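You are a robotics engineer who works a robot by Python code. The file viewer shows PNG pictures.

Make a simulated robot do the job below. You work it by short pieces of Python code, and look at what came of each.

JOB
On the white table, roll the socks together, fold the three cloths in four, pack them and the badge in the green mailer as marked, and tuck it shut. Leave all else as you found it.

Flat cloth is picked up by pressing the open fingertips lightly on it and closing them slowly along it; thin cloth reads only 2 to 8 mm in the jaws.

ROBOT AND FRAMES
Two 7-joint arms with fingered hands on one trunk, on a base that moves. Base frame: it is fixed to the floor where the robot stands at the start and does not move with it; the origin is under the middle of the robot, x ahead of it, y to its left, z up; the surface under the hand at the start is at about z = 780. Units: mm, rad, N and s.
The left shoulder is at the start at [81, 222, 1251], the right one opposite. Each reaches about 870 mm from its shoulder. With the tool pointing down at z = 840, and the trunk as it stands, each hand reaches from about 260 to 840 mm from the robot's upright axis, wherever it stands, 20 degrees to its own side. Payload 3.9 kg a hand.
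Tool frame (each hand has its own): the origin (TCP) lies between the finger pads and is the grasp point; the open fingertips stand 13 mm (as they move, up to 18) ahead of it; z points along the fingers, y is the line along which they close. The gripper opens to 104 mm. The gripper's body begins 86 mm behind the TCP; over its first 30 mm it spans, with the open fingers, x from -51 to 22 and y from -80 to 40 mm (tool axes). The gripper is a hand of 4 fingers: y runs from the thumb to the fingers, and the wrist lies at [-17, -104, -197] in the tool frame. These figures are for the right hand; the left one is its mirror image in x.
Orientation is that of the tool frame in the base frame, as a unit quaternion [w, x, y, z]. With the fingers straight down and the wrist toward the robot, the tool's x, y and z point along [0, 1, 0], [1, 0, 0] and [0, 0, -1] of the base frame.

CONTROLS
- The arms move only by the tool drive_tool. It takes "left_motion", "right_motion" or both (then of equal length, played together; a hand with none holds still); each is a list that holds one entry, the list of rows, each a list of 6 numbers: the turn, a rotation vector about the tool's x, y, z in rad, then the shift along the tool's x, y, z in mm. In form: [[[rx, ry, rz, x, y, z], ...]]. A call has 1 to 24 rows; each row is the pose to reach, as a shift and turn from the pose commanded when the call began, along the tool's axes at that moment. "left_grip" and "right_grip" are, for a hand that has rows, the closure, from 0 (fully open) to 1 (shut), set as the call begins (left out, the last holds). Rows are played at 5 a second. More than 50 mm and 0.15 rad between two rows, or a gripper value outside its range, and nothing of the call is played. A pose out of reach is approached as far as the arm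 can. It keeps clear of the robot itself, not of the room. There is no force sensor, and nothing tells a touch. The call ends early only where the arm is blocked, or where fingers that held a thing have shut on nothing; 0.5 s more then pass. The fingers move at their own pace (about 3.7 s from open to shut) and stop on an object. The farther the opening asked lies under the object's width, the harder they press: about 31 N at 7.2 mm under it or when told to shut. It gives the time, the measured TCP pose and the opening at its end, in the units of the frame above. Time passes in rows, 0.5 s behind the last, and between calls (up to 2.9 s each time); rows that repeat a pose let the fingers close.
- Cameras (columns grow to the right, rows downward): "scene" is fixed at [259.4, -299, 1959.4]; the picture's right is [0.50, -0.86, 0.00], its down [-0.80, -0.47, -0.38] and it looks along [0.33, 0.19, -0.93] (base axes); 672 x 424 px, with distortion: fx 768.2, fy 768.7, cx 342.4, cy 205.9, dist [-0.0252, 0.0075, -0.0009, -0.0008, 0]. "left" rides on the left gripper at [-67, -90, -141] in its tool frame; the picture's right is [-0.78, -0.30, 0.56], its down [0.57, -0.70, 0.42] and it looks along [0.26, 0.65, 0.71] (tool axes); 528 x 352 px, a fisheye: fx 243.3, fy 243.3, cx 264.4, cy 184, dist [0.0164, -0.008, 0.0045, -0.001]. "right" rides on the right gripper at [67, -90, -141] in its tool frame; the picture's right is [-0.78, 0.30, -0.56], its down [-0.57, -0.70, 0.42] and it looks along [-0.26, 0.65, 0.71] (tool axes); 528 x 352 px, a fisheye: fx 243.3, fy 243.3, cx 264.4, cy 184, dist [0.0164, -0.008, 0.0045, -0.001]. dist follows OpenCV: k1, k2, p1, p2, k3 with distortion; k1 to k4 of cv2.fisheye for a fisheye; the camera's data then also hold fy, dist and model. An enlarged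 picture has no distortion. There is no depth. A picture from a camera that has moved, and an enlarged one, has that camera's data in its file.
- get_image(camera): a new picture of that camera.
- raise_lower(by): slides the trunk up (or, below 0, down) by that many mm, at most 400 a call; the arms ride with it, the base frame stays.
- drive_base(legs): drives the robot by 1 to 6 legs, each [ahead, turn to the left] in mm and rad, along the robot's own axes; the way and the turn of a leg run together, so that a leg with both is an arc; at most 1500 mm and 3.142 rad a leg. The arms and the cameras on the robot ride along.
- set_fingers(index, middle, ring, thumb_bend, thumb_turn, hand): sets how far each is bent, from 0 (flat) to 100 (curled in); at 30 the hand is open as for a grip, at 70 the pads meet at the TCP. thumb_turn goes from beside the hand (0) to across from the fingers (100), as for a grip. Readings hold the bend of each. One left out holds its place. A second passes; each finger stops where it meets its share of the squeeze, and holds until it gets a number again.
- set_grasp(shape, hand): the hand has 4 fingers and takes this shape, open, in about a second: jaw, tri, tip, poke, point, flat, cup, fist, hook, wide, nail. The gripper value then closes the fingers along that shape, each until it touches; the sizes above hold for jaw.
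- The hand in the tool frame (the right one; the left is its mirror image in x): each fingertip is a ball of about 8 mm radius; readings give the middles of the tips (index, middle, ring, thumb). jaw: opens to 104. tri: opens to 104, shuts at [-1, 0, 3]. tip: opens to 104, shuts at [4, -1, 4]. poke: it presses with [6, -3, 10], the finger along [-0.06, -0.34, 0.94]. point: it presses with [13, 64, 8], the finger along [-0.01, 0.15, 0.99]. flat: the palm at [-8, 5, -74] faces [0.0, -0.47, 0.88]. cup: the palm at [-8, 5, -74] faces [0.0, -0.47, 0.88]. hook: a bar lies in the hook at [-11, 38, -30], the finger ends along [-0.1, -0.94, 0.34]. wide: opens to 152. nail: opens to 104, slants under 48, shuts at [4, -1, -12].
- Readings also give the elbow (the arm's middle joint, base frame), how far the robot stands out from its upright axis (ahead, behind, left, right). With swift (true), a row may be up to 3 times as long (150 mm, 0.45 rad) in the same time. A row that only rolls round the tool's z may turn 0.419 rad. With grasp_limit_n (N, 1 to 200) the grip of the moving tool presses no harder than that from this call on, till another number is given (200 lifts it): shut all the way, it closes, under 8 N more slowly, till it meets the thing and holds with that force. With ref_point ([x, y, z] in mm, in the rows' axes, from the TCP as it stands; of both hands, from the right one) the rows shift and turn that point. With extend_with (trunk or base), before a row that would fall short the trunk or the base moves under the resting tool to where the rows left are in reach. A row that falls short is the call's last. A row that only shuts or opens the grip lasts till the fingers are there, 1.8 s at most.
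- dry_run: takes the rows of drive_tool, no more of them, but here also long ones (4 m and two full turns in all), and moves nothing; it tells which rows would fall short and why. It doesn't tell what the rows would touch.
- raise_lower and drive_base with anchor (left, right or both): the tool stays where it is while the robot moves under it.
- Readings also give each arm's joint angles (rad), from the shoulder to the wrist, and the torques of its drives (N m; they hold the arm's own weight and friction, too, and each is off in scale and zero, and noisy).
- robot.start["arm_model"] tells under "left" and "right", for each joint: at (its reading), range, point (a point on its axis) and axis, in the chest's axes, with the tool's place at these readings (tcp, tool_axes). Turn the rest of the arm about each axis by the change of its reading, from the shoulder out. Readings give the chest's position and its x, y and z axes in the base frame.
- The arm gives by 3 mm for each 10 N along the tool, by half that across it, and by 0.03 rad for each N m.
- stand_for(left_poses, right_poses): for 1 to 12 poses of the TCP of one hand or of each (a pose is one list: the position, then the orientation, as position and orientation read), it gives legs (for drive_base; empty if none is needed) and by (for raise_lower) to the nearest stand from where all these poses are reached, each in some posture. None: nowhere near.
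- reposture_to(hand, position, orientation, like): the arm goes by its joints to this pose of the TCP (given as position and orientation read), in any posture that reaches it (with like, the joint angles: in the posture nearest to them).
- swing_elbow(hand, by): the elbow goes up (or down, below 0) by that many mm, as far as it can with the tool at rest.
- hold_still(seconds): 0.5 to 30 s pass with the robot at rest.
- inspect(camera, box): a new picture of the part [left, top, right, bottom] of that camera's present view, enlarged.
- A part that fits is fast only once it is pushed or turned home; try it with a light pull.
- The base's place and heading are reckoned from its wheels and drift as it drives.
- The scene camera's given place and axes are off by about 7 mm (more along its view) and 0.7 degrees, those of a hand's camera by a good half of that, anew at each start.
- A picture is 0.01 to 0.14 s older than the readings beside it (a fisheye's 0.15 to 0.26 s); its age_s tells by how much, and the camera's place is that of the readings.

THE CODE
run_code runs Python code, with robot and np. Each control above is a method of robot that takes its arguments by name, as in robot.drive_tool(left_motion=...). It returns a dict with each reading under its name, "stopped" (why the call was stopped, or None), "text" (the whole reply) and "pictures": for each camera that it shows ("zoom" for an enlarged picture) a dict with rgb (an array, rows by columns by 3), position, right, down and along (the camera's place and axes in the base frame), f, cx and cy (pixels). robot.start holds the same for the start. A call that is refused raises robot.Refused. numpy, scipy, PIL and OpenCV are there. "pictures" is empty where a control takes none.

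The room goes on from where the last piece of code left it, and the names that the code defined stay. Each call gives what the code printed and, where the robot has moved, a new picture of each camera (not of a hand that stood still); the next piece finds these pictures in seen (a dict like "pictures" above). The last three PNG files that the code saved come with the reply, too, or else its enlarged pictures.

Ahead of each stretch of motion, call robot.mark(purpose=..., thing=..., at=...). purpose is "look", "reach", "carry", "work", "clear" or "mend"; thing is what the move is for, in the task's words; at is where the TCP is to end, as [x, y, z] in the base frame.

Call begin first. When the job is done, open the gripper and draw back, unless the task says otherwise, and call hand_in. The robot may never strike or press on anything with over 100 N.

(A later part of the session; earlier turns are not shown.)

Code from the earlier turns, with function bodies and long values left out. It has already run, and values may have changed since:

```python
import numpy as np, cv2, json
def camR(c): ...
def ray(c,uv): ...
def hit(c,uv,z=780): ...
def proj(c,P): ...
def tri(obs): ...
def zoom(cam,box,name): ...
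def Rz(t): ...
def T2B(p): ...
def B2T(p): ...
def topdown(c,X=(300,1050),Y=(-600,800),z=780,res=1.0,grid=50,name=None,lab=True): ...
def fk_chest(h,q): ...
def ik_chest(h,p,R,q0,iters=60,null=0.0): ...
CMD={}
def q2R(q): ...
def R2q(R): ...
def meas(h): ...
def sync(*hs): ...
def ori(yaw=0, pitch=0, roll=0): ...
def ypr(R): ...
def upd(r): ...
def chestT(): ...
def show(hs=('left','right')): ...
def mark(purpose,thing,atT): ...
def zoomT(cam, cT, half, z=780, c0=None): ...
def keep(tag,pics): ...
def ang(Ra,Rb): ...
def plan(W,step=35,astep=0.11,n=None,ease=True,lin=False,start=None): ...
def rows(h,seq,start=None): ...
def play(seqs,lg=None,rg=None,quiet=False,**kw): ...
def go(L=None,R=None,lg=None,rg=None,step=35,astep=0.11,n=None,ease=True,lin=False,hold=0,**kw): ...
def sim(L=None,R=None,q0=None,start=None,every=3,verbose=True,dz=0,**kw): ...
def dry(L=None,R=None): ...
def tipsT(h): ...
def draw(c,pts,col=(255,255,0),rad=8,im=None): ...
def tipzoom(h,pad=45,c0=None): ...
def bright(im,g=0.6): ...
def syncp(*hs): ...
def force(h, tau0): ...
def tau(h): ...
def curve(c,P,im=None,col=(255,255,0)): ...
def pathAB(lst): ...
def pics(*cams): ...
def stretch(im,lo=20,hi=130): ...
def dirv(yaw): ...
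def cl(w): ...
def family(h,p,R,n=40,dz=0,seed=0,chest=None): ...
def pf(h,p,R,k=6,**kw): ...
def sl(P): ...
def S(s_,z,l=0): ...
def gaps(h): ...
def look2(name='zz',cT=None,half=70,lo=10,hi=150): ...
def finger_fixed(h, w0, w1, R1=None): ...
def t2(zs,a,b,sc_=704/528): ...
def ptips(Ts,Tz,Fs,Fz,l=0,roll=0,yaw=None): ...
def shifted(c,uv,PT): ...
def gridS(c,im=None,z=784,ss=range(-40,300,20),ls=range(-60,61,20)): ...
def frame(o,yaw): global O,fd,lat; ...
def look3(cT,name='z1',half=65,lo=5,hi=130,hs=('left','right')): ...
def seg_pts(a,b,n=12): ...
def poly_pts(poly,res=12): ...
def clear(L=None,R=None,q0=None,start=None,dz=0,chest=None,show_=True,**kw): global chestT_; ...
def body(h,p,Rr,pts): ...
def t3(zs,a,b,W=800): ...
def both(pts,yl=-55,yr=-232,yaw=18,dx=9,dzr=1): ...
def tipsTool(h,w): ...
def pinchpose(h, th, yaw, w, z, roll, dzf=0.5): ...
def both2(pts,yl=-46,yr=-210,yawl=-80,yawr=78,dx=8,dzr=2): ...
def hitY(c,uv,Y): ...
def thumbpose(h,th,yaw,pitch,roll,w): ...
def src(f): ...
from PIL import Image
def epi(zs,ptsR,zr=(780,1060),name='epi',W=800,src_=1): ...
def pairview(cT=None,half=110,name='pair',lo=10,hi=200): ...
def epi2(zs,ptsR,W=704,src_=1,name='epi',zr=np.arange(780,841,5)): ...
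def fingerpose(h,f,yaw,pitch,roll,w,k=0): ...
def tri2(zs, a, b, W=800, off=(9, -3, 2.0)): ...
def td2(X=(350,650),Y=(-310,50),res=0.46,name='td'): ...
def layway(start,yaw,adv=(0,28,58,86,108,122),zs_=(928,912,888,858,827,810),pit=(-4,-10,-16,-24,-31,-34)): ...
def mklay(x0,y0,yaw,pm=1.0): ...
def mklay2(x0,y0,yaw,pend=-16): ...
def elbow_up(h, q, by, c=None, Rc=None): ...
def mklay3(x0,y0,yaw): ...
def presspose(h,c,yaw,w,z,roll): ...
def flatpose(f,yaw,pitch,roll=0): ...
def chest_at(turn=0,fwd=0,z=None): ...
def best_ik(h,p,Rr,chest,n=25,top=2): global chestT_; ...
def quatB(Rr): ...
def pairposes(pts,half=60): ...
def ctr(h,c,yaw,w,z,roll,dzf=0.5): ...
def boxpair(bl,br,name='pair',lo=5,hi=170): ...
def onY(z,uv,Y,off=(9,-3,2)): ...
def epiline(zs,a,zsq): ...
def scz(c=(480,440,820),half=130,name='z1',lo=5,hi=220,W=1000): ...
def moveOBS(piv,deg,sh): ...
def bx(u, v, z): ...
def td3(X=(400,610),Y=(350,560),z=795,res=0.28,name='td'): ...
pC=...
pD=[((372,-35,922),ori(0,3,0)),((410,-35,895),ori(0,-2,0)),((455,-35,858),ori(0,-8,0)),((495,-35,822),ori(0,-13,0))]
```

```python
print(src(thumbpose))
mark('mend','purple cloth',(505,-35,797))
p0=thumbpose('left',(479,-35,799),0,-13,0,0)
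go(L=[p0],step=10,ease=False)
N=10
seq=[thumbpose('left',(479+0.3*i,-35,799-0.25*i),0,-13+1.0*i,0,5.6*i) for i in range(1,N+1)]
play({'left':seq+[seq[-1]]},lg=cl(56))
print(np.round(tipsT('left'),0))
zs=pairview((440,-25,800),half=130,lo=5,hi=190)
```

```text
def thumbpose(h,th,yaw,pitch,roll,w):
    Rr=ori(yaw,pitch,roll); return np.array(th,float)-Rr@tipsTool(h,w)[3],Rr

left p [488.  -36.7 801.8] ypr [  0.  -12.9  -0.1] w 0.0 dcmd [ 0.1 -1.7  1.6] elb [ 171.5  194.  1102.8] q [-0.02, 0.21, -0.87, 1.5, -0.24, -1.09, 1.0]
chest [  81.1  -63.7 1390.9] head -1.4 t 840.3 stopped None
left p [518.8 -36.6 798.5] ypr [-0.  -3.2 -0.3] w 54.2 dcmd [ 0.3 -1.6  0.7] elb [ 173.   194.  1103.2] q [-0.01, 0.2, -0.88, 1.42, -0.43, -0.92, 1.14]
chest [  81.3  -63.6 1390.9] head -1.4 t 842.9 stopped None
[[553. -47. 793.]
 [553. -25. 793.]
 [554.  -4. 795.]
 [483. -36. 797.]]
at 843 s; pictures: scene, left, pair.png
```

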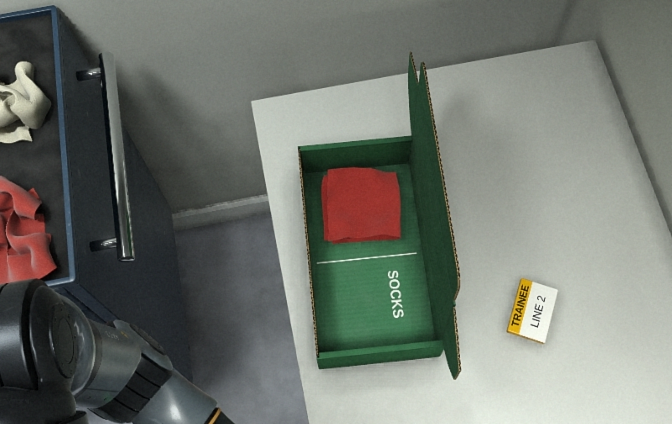

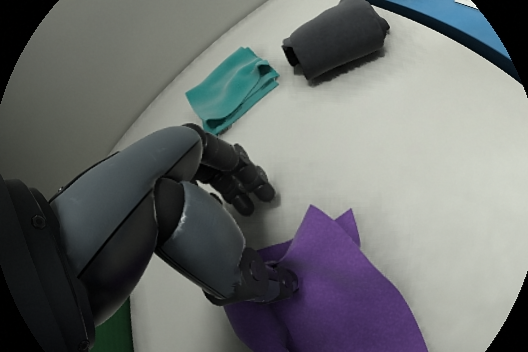

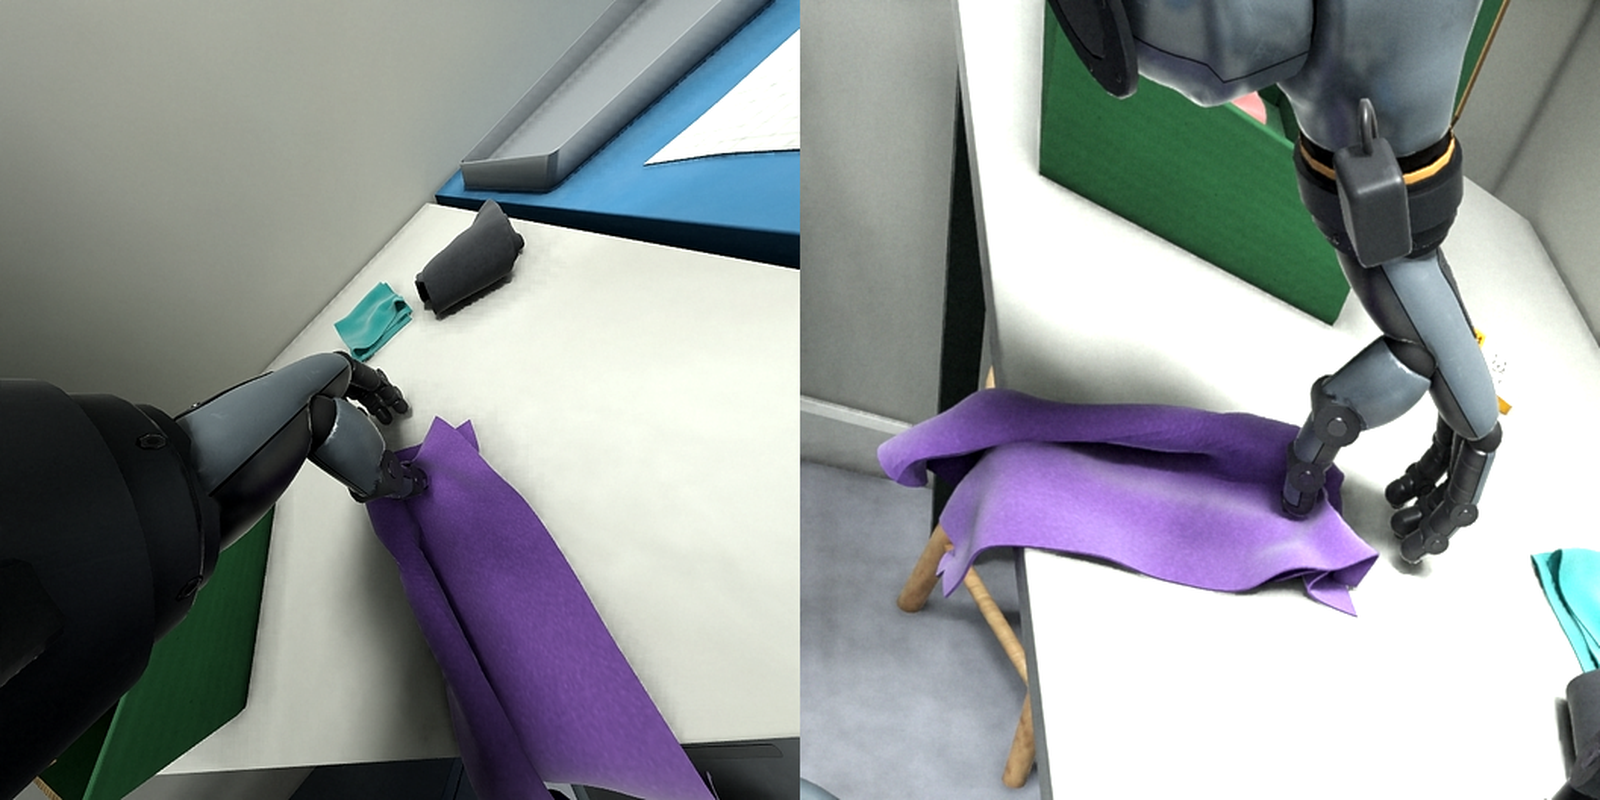

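```python
zs=look3((495,-35,790),name='z1',half=65,lo=5,hi=170)
P=td2(X=(290,620),Y=(-160,110),res=0.42)
```

```text
at 843 s; pictures: z1.png, td.png
```

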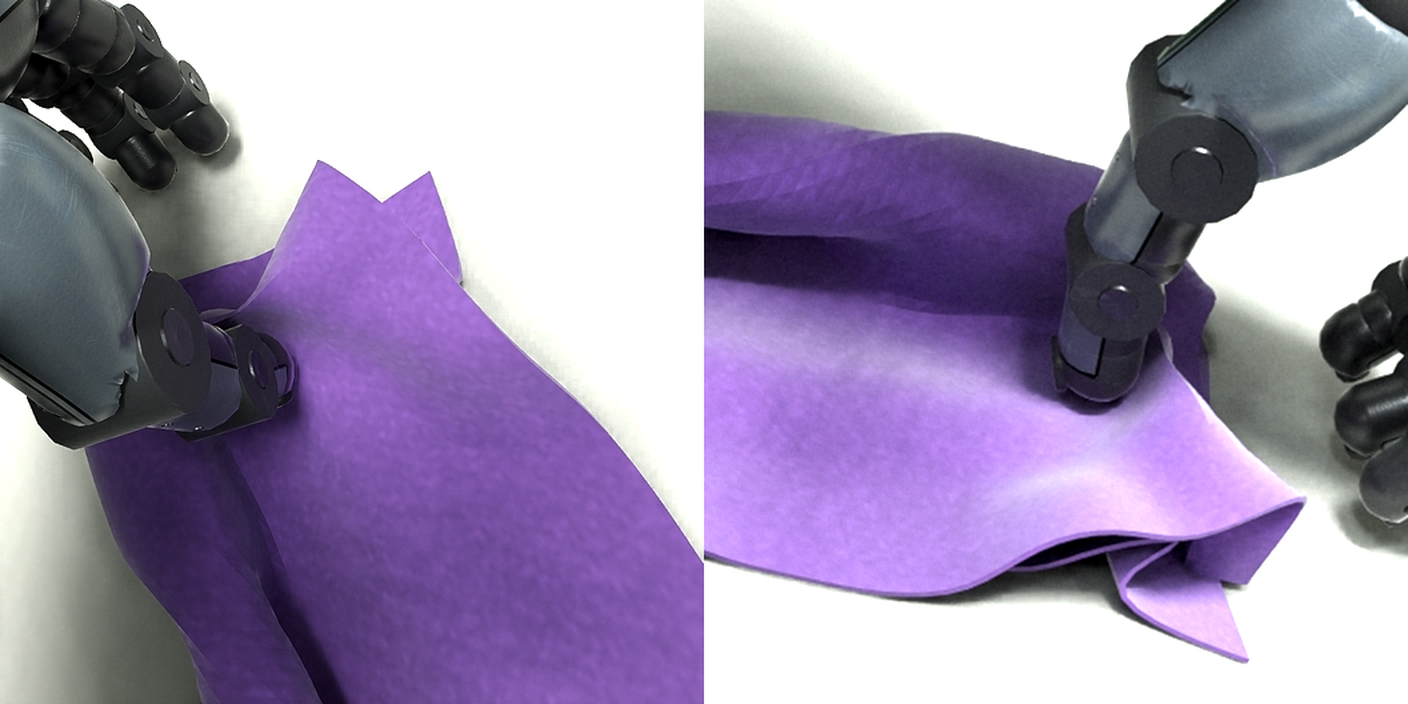

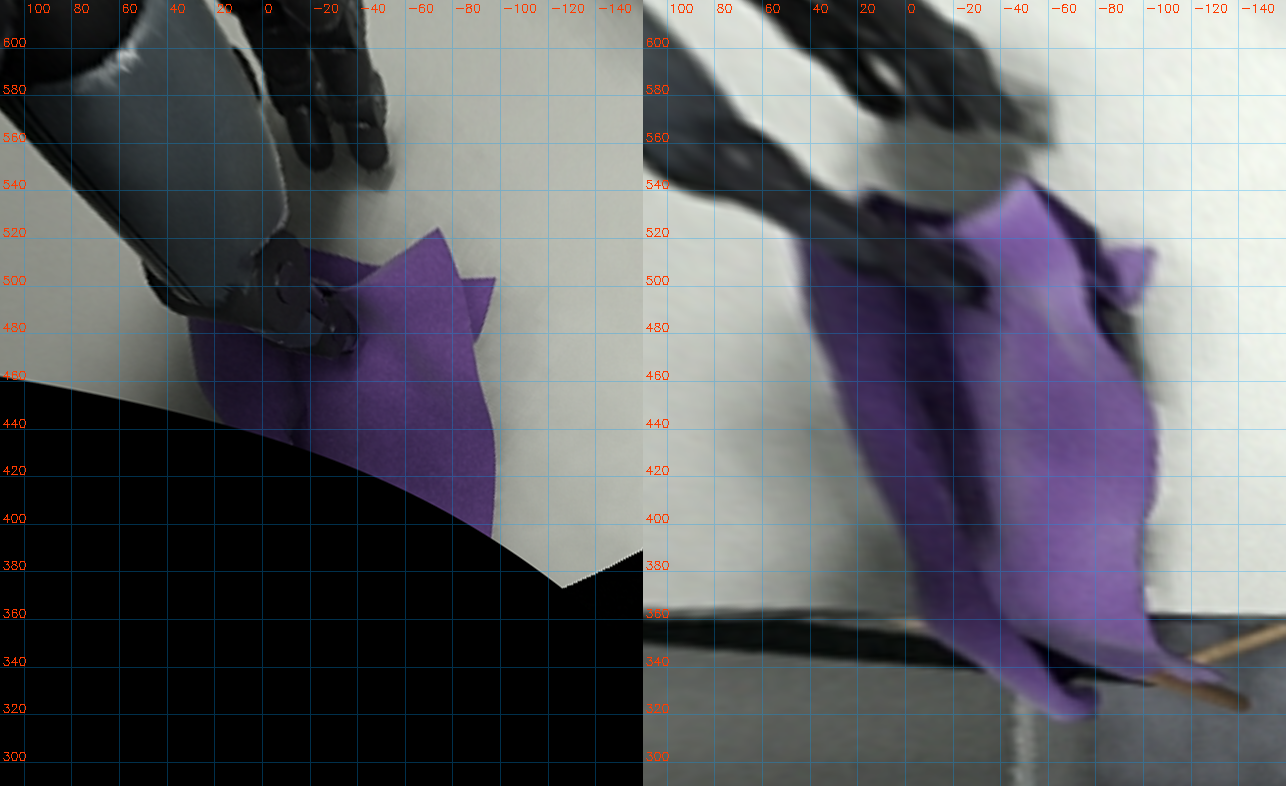

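```python
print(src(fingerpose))
yw=-60
pA=[((512,-45,830),ori(-12,-3,0)),((470,-58,835),ori(-50,-8,0))]
f0=fingerpose('left',(455,-68,792),yw,-12,0,10) if False else None
try:
    f0=fingerpose('left',(455,-68,792),yw,-12,0,10); print(f0[0]); 
    print((f0[0]+(f0[1]@tipsTool('left',10).T).T).round(0))
    f1=fingerpose('left',(455,-68,792),yw,-3,0,97); print((f1[0]+(f1[1]@tipsTool('left',97).T).T).round(0))
    clear(L=pA+[f0,f1]); dry(L=pA+[f0,f1])
except Exception as e: print(e)
```

```text
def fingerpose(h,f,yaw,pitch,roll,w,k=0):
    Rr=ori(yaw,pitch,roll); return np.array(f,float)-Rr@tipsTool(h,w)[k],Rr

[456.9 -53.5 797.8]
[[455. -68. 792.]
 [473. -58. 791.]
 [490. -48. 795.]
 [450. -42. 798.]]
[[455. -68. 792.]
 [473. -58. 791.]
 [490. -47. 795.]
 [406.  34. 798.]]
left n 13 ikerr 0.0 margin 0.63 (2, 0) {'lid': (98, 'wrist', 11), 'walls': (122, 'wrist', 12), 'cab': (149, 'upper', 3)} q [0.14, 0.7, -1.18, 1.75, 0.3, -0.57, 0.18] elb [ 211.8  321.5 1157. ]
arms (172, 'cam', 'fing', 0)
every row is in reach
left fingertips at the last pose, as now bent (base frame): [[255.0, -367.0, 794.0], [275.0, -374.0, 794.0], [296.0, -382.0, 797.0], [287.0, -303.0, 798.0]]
at 843 s; pictures: scene
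```

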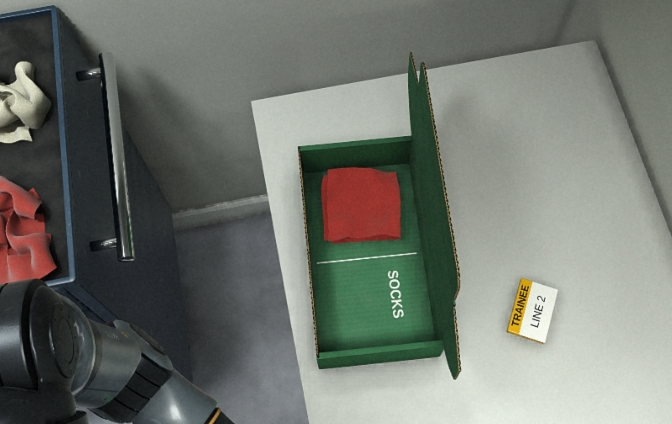

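```python
mark('mend','purple cloth',(434,-63,798))
f0=fingerpose('left',(432,-79,792),yw,-12,0,12)
pA=[((514,-42,828),ori(-8,-3,0)),((470,-60,840),ori(-38,-8,0)),(f0[0]+[3,-2,22],f0[1]),f0]
go(L=pA,lg=cl(12),step=22,astep=0.11)
print(np.round(tipsT('left'),0))
zs=pairview((420,-35,800),half=120,lo=5,hi=190)
```

```text
left p [432.9 -65.3 798.8] ypr [-60.1 -11.8  -0.3] w 11.6 dcmd [-0.5 -1.7  0.7] elb [ 237.7  270.4 1135.1] q [0.22, 0.51, -1.22, 1.67, 0.3, -0.83, 0.21]
chest [  81.1  -63.7 1391.3] head -1.4 t 845.8 stopped None
[[432. -79. 793.]
 [449. -71. 792.]
 [466. -62. 795.]
 [426. -53. 798.]]
at 846 s; pictures: scene, left, pair.png
```

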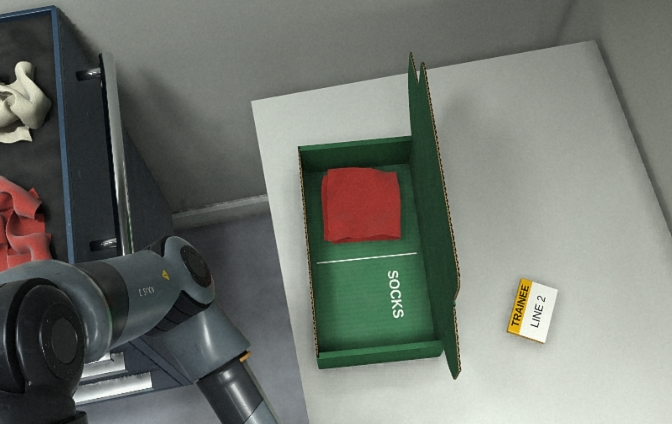

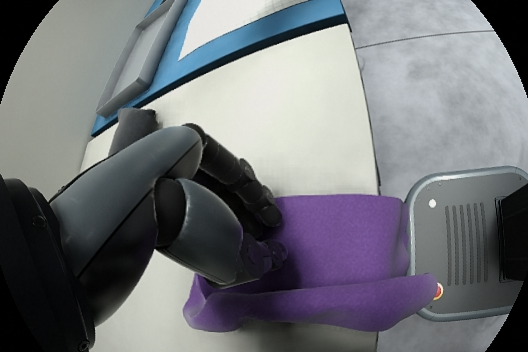

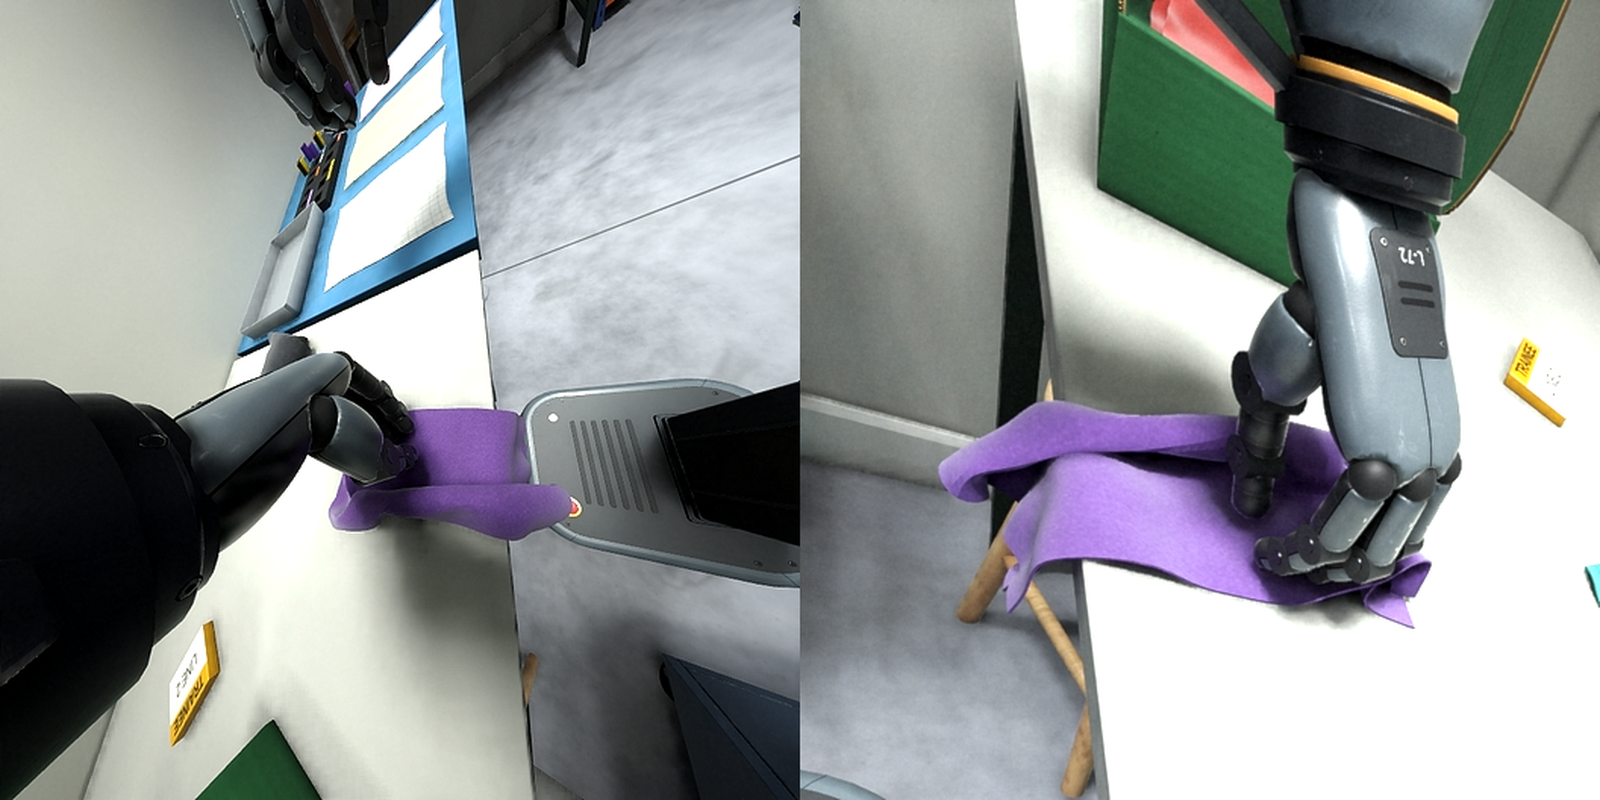

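```python
mark('mend','purple cloth',(412,-25,795))
f0=fingerpose('left',(432,-79,787),yw,-14,0,12)
go(L=[f0],n=2,ease=False)
N=16
seq=[]
for i in range(1,N+1):
    w=min(12+5.6*max(i-0.5,0),97)
    seq.append(fingerpose('left',(432,-79,787),yw,-np.degrees(np.arcsin((7+2*i/N)/(w+16))),0,w))
play({'left':seq},lg=cl(98))
print(np.round(tipsT('left'),0))
zs=pairview((420,-35,800),half=120,lo=5,hi=190)
```

```text
left p [433.8 -65.5 795.7] ypr [-60.  -14.   -0.2] w 11.7 dcmd [ 0.3 -1.7  2.2] elb [ 243.   264.5 1134. ] q [0.24, 0.49, -1.23, 1.64, 0.32, -0.87, 0.21]
chest [  81.2  -63.6 1391.3] head -1.4 t 846.5 stopped None
left p [412.2 -27.5 796.4] ypr [-60.1  -4.4   0.1] w 94.0 dcmd [ 0.4 -1.2  1.6] elb [ 196.7  313.1 1149.1] q [0.09, 0.67, -1.18, 1.77, 0.22, -0.62, 0.2]
chest [  81.1  -63.6 1391.3] head -1.4 t 850.2 stopped None
[[430. -83. 788.]
 [449. -70. 788.]
 [470. -59. 792.]
 [384.  22. 799.]]
at 850 s; pictures: scene, left, pair.png
```

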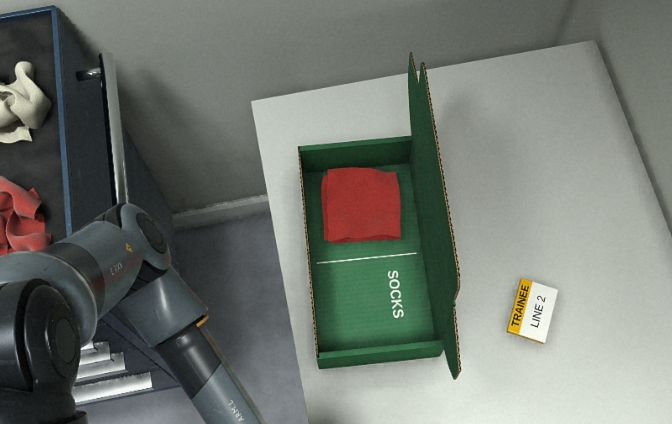

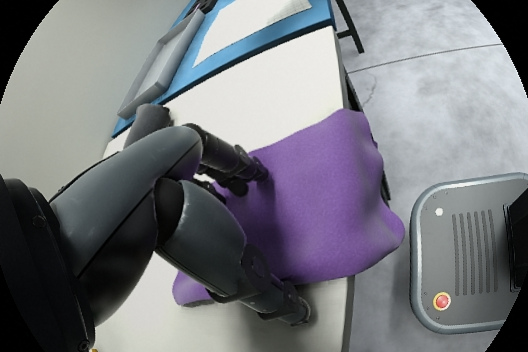

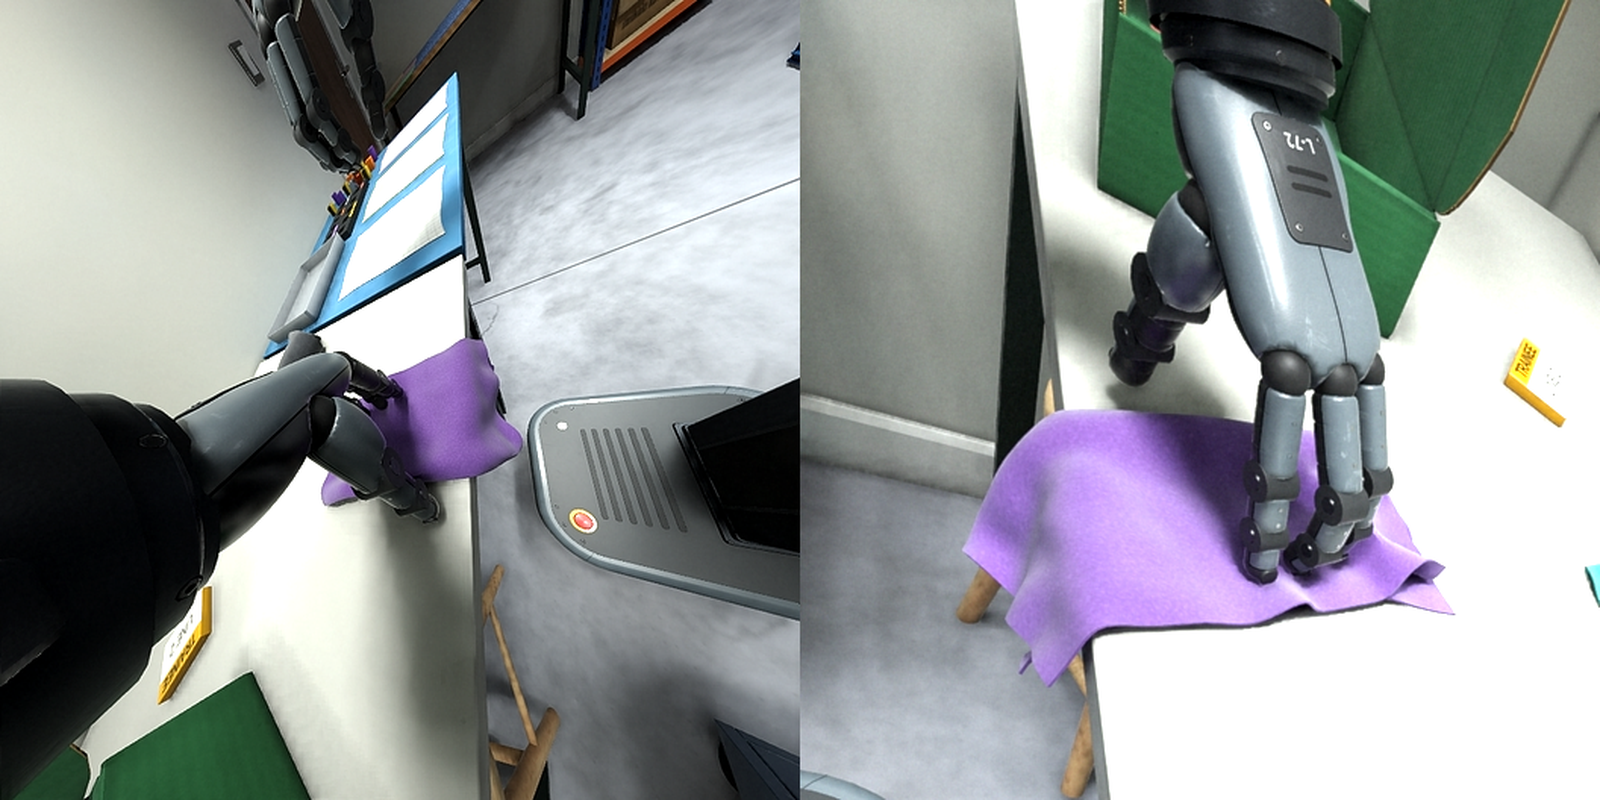

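```python
P=td2(X=(290,580),Y=(-190,90),res=0.42)
zs=pairview((345,-60,770),half=70,lo=5,hi=190)
```

```text
at 850 s; pictures: td.png, pair.png
```

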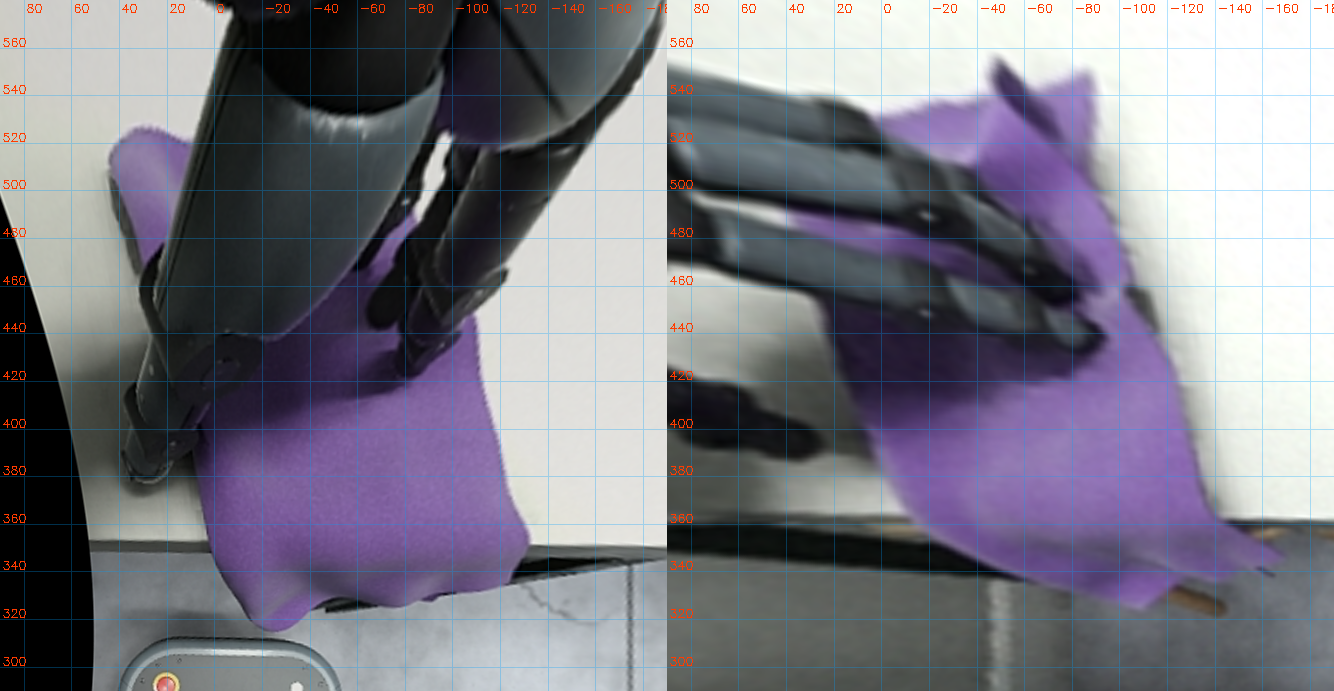

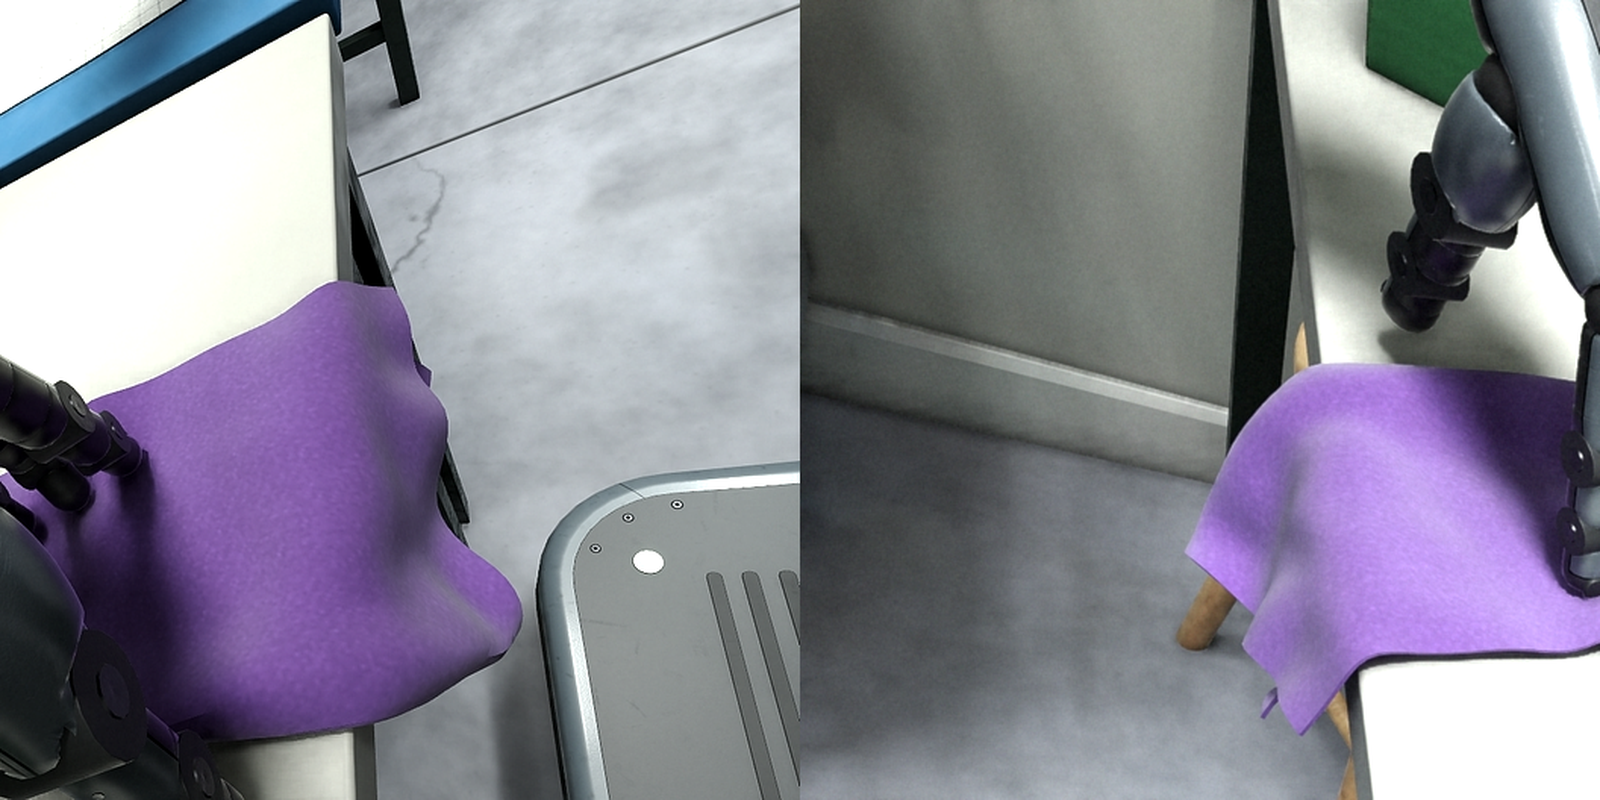

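```python
for a,b in [((520,615),(1186,552)),((396,290),(1300,735)),((430,378),(1262,718)),((443,410),(1243,646)),((440,520),(1258,615)),((333,283),(1362,657))]:
    print(a,b,tri2(zs,a,b))
for uv in [(1186,552),(1300,735),(1243,646),(1258,615),(1220,585)]:
    print(uv,[onY(zs[1],uv,Y).tolist() for Y in (-30,-70,-110,-135)])
```

```text
(520, 615) (1186, 552) (array([317.7, -37. , 714.1]), array([2.5, 2.5]))
(396, 290) (1300, 735) (array([ 339.6, -145.1,  754.6]), array([2.4, 2.4]))
(430, 378) (1262, 718) (array([ 333.7, -120.8,  730.4]), array([2.1, 2.1]))
(443, 410) (1243, 646) (array([ 329.6, -100.9,  741.2]), array([1.7, 1.7]))
(440, 520) (1258, 615) (array([336.4, -68.6, 721.8]), array([2., 2.]))
(333, 283) (1362, 657) (array([ 354.3, -133.9,  780.7]), array([1.5, 1.5]))
(1186, 552) [[320.6, -30.0, 707.1], [318.0, -70.0, 746.9], [315.5, -110.0, 786.8], [313.9, -135.0, 811.7]]
(1300, 735) [[363.9, -30.0, 606.4], [356.3, -70.0, 658.0], [348.7, -110.0, 709.6], [343.9, -135.0, 741.9]]
(1243, 646) [[339.8, -30.0, 661.2], [335.0, -70.0, 706.4], [330.2, -110.0, 751.6], [327.2, -135.0, 779.9]]
(1258, 615) [[343.4, -30.0, 680.4], [338.2, -70.0, 723.4], [333.0, -110.0, 766.4], [329.7, -135.0, 793.2]]
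(1220, 585) [[330.9, -30.0, 693.4], [327.2, -70.0, 734.8], [323.4, -110.0, 776.3], [321.1, -135.0, 802.2]]
at 850 s; pictures: none, as the robot has not moved
```

```python
mark('mend','purple cloth',(438,-62,791))
seq=[]
for i in range(1,9):
    w=max(94-5.6*max(i-0.5,0),58); dz=[14,17,17,17,15,10,4,0][i-1]
    seq.append(fingerpose('left',(431,-81,787),yw,-np.degrees(np.arcsin(dz/(w+16))),0,w))
pe,Re=seq[-1]
piv=np.array([352,-135,0.])
rot=[]
for k,s_ in enumerate([0.1,0.28,0.5,0.72,0.9,1.0]):
    Q=Rz(np.radians(-15*s_)); rot.append((Q@(pe-piv)+piv+[2*s_,0,0],Q@Re))
print(rot[-1][0])
play({'left':seq+rot},lg=cl(58))
print(np.round(tipsT('left'),0))
P=td2(X=(290,580),Y=(-190,90),res=0.42)
zs=pairview((345,-70,770),half=70,lo=5,hi=190)
```

```text
[443.4 -65.6 790.3]
left p [444.2 -67.2 792.9] ypr [-74.9   0.2   0.1] w 56.5 dcmd [ 0.7 -1.6  2.6] elb [ 279.1  299.1 1166.9] q [0.39, 0.65, -1.39, 1.64, 0.56, -0.45, -0.03]
chest [  80.7  -63.5 1391.4] head -1.4 t 853.3 stopped None
[[ 443. -104.  789.]
 [ 464.  -98.  789.]
 [ 487.  -93.  793.]
 [ 434.  -32.  790.]]
at 853 s; pictures: scene, left, td.png, pair.png
```

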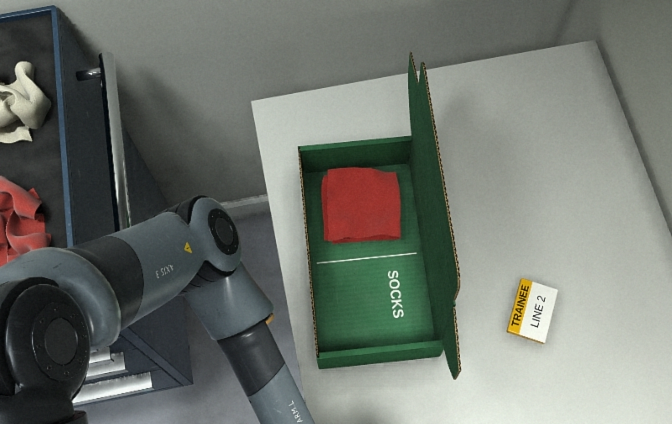

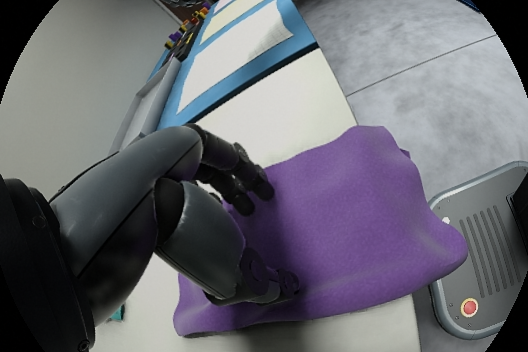

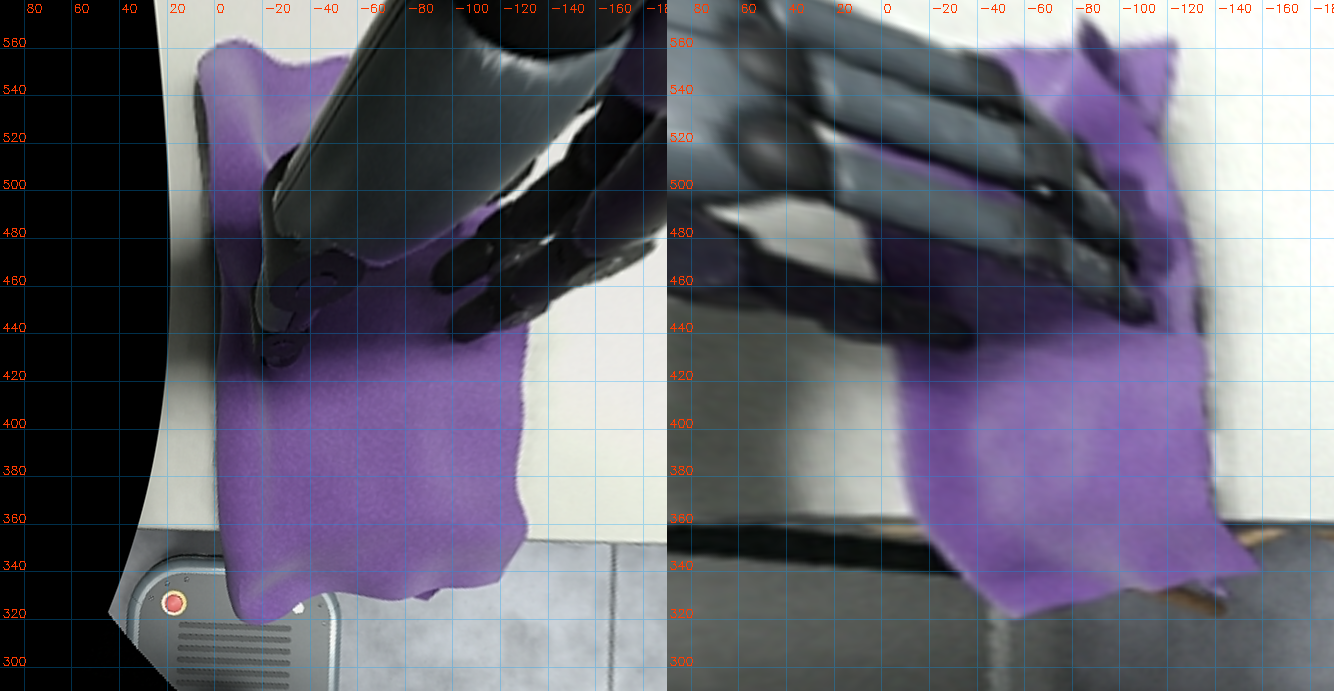

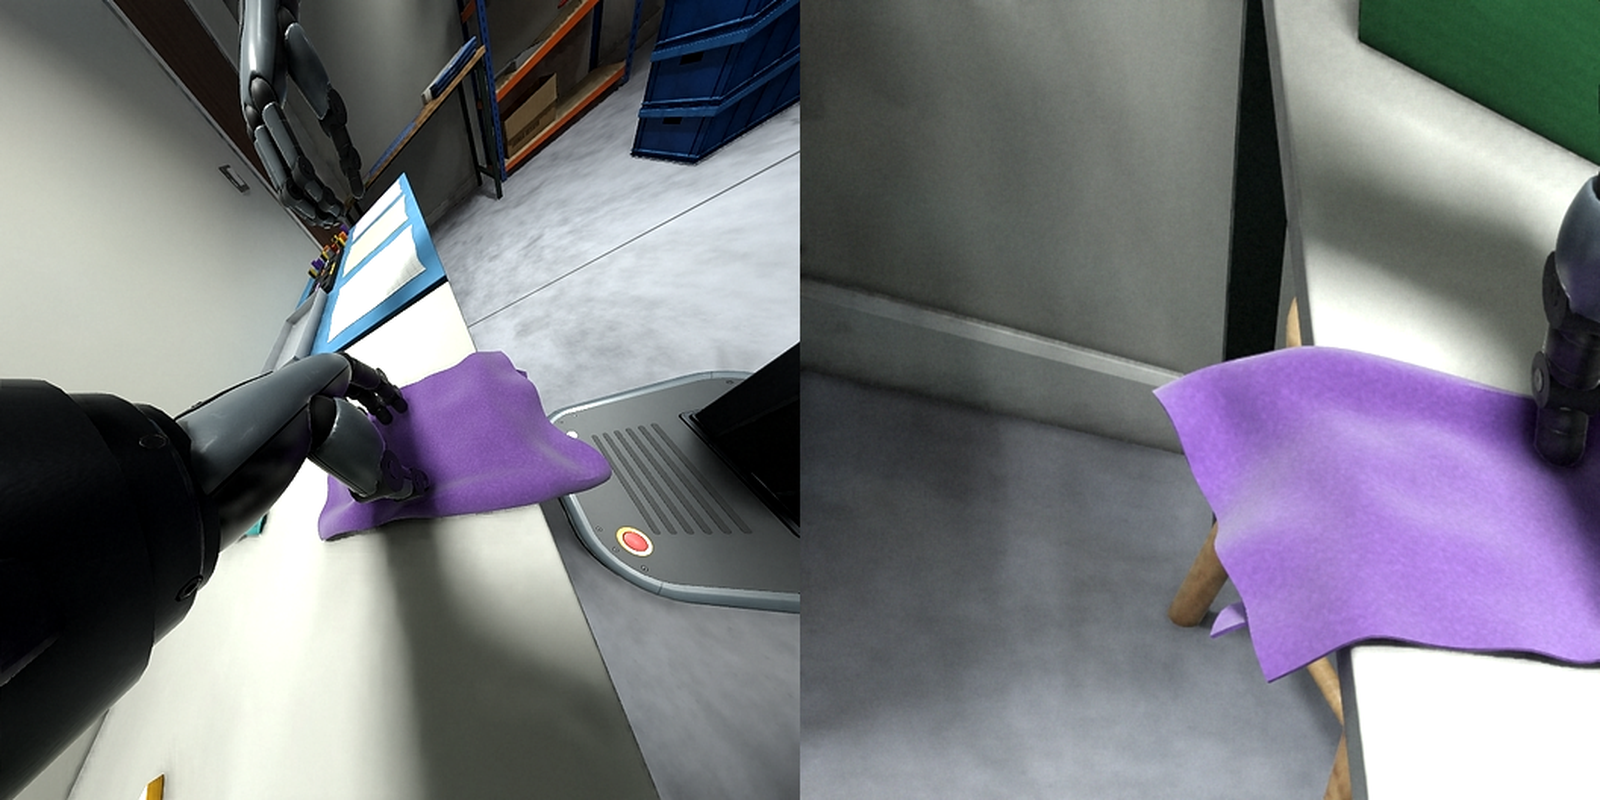

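```python
P=pics('left','right')
zs=[zoomT(h,(335,-100,770),42,z=770,c0=P[h]) for h in ('left','right')]
Image.fromarray(np.hstack([stretch(z['rgb'],5,190) for z in zs])).resize((1600,800),Image.LANCZOS).save('pair.png')
zf=zoomT('right',(540,-80,790),60,z=790,c0=P['right']); Image.fromarray(stretch(zf['rgb'],5,190)).resize((800,800),Image.LANCZOS).save('z1.png')
```

```text
at 853 s; pictures: pair.png, z1.png
```

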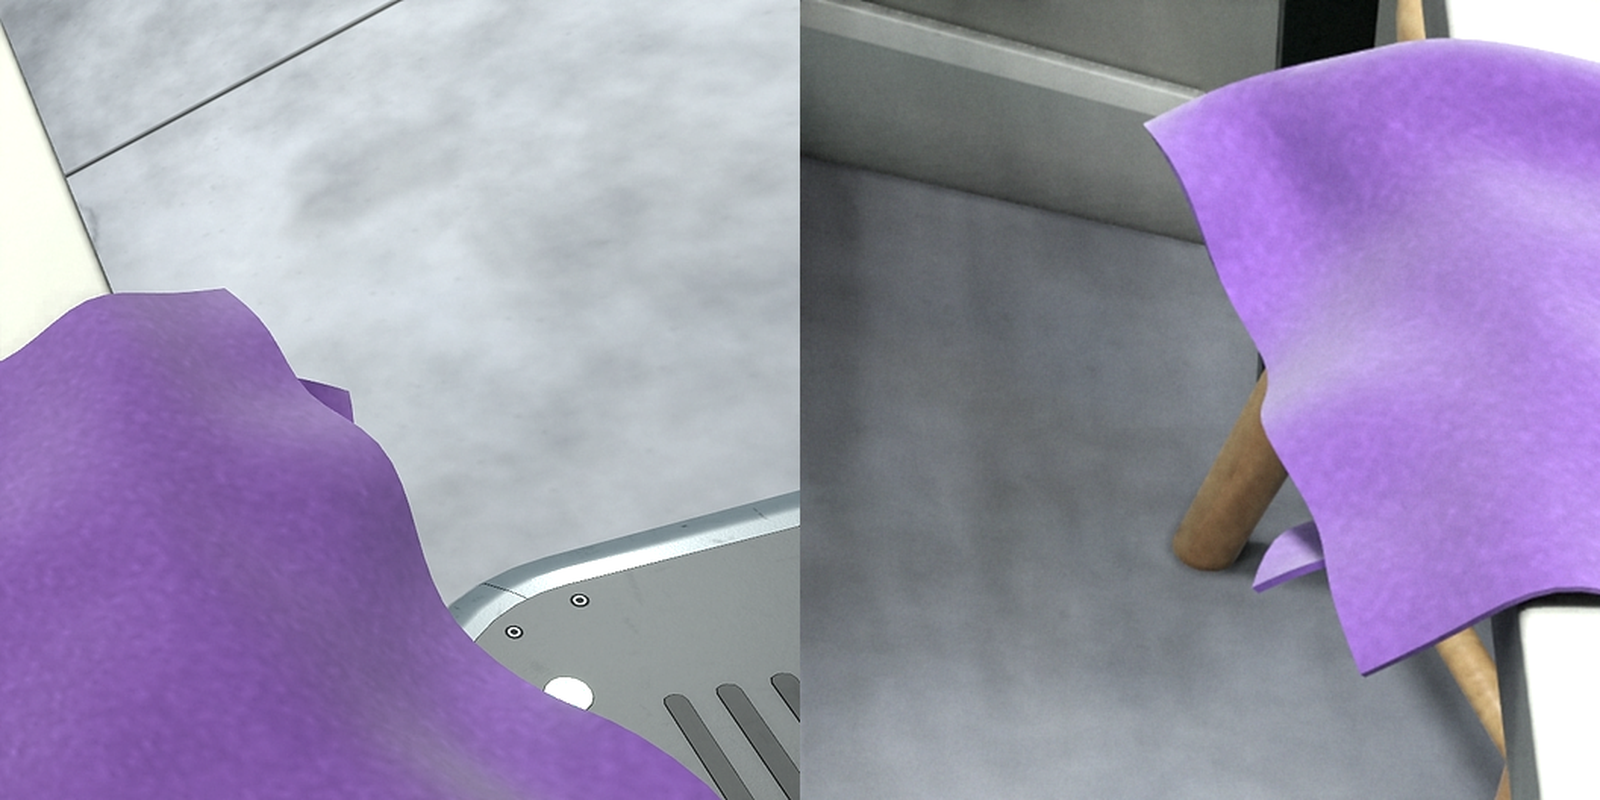

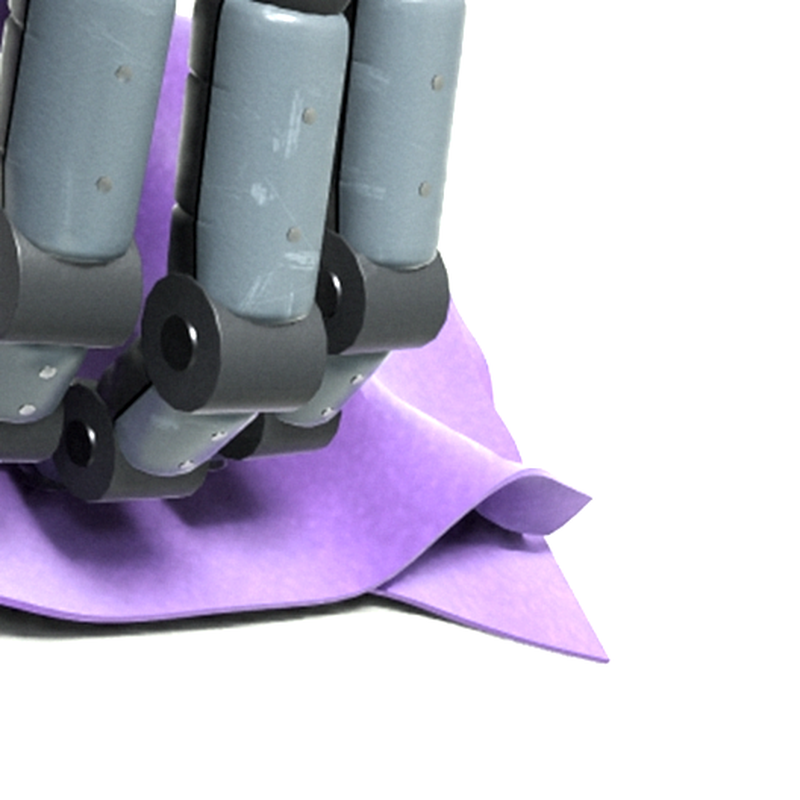

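```python
print(tri2(zs,(224,290),(1364,672)),tri2(zs,(349,391),(1255,588)),tri2(zs,(385,450),(1262,412)))
for uv in [(1145,123),(1230,300),(1262,412)]:
    print(uv,[onY(zs[1],uv,Y).tolist() for Y in (-10,-30,-60,-90)])
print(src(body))
```

```text
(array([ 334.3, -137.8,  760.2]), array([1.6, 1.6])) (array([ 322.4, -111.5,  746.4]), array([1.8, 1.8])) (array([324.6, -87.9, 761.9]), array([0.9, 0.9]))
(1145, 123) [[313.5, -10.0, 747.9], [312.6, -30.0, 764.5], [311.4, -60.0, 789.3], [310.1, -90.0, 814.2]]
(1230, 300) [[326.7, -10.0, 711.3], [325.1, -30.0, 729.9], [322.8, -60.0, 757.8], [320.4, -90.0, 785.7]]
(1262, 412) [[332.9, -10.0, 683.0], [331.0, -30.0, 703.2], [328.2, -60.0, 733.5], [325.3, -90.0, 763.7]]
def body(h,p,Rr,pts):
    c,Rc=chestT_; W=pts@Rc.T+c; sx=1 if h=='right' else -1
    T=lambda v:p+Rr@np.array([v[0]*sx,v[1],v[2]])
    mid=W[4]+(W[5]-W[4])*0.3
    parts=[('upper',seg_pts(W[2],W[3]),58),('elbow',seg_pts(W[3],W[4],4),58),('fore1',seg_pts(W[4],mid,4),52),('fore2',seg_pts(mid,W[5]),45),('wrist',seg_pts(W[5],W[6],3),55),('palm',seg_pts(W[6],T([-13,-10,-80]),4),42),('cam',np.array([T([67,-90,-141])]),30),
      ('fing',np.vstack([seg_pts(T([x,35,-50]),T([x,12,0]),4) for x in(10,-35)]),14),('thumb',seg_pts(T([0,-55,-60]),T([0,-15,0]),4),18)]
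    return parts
at 853 s; pictures: none, as the robot has not moved
```

```python
Lh=fingerpose('left',(386,-116,797),-70,-14,8,40)
for yr,rl in [(55,-15),(55,15),(70,-15),(70,15)]:
    Rh=fingerpose('right',(550,-115,806),yr,-10,rl,30)
    print(yr,rl,Rh[0].round(0),(Rh[0]+(Rh[1]@tipsTool('right',30).T).T).round(0).tolist())
print((Lh[0]+(Lh[1]@tipsTool('left',40).T).T).round(0).tolist())
Rh=fingerpose('right',(550,-115,806),55,-10,-15,30)
pL=[(CMD['left'][0]+[-5,0,16],CMD['left'][1]),(Lh[0]+[5,0,10],Lh[1]),Lh]
pR=[((470,-280,915),ori(50,0,-5)),(Rh[0]+[-8,-15,45],Rh[1]),Rh]
clear(L=pL,R=pR); t=dry(L=pL,R=pR)
```

```text
55 -15 [ 544. -137.  815.] [[550.0, -115.0, 806.0], [567.0, -125.0, 810.0], [583.0, -136.0, 819.0], [531.0, -157.0, 816.0]]
55 15 [ 545. -139.  811.] [[550.0, -115.0, 806.0], [566.0, -127.0, 800.0], [582.0, -140.0, 799.0], [531.0, -157.0, 812.0]]
70 -15 [ 550. -138.  815.] [[550.0, -115.0, 806.0], [569.0, -121.0, 810.0], [587.0, -127.0, 819.0], [543.0, -160.0, 816.0]]
70 15 [ 551. -139.  811.] [[550.0, -115.0, 806.0], [568.0, -122.0, 800.0], [587.0, -131.0, 799.0], [542.0, -161.0, 812.0]]
[[386.0, -116.0, 797.0], [405.0, -110.0, 799.0], [424.0, -104.0, 806.0], [376.0, -62.0, 812.0]]
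left n 10 ikerr 0.1 margin 0.74 (4, 6) {'lid': (89, 'wrist', 0), 'walls': (147, 'fore2', 0), 'cab': (177, 'upper', 9)} q [0.23, 0.5, -1.39, 1.74, 0.09, -0.92, 0.23] elb [ 234.9  265.4 1132.5]
right n 10 ikerr 0.1 margin 0.34 (4, 0) {'lid': (220, 'palm', 8), 'walls': (267, 'fing', 9), 'cab': (553, 'cam', 9)} q [0.15, 0.38, -0.91, 1.54, 0.15, -0.84, -0.11] elb [ 207.2 -373.4 1120.2]
arms (-2, 'palm', 'cam', 9)
every row is in reach
left fingertips at the last pose, as now bent (base frame): [[163.0, -374.0, 796.0], [182.0, -384.0, 799.0], [199.0, -396.0, 805.0], [206.0, -317.0, 816.0]]
right fingertips at the last pose, as now bent (base frame): [[277.0, -489.0, 807.0], [281.0, -508.0, 812.0], [284.0, -526.0, 821.0], [235.0, -502.0, 818.0]]
at 853 s; pictures: scene
```

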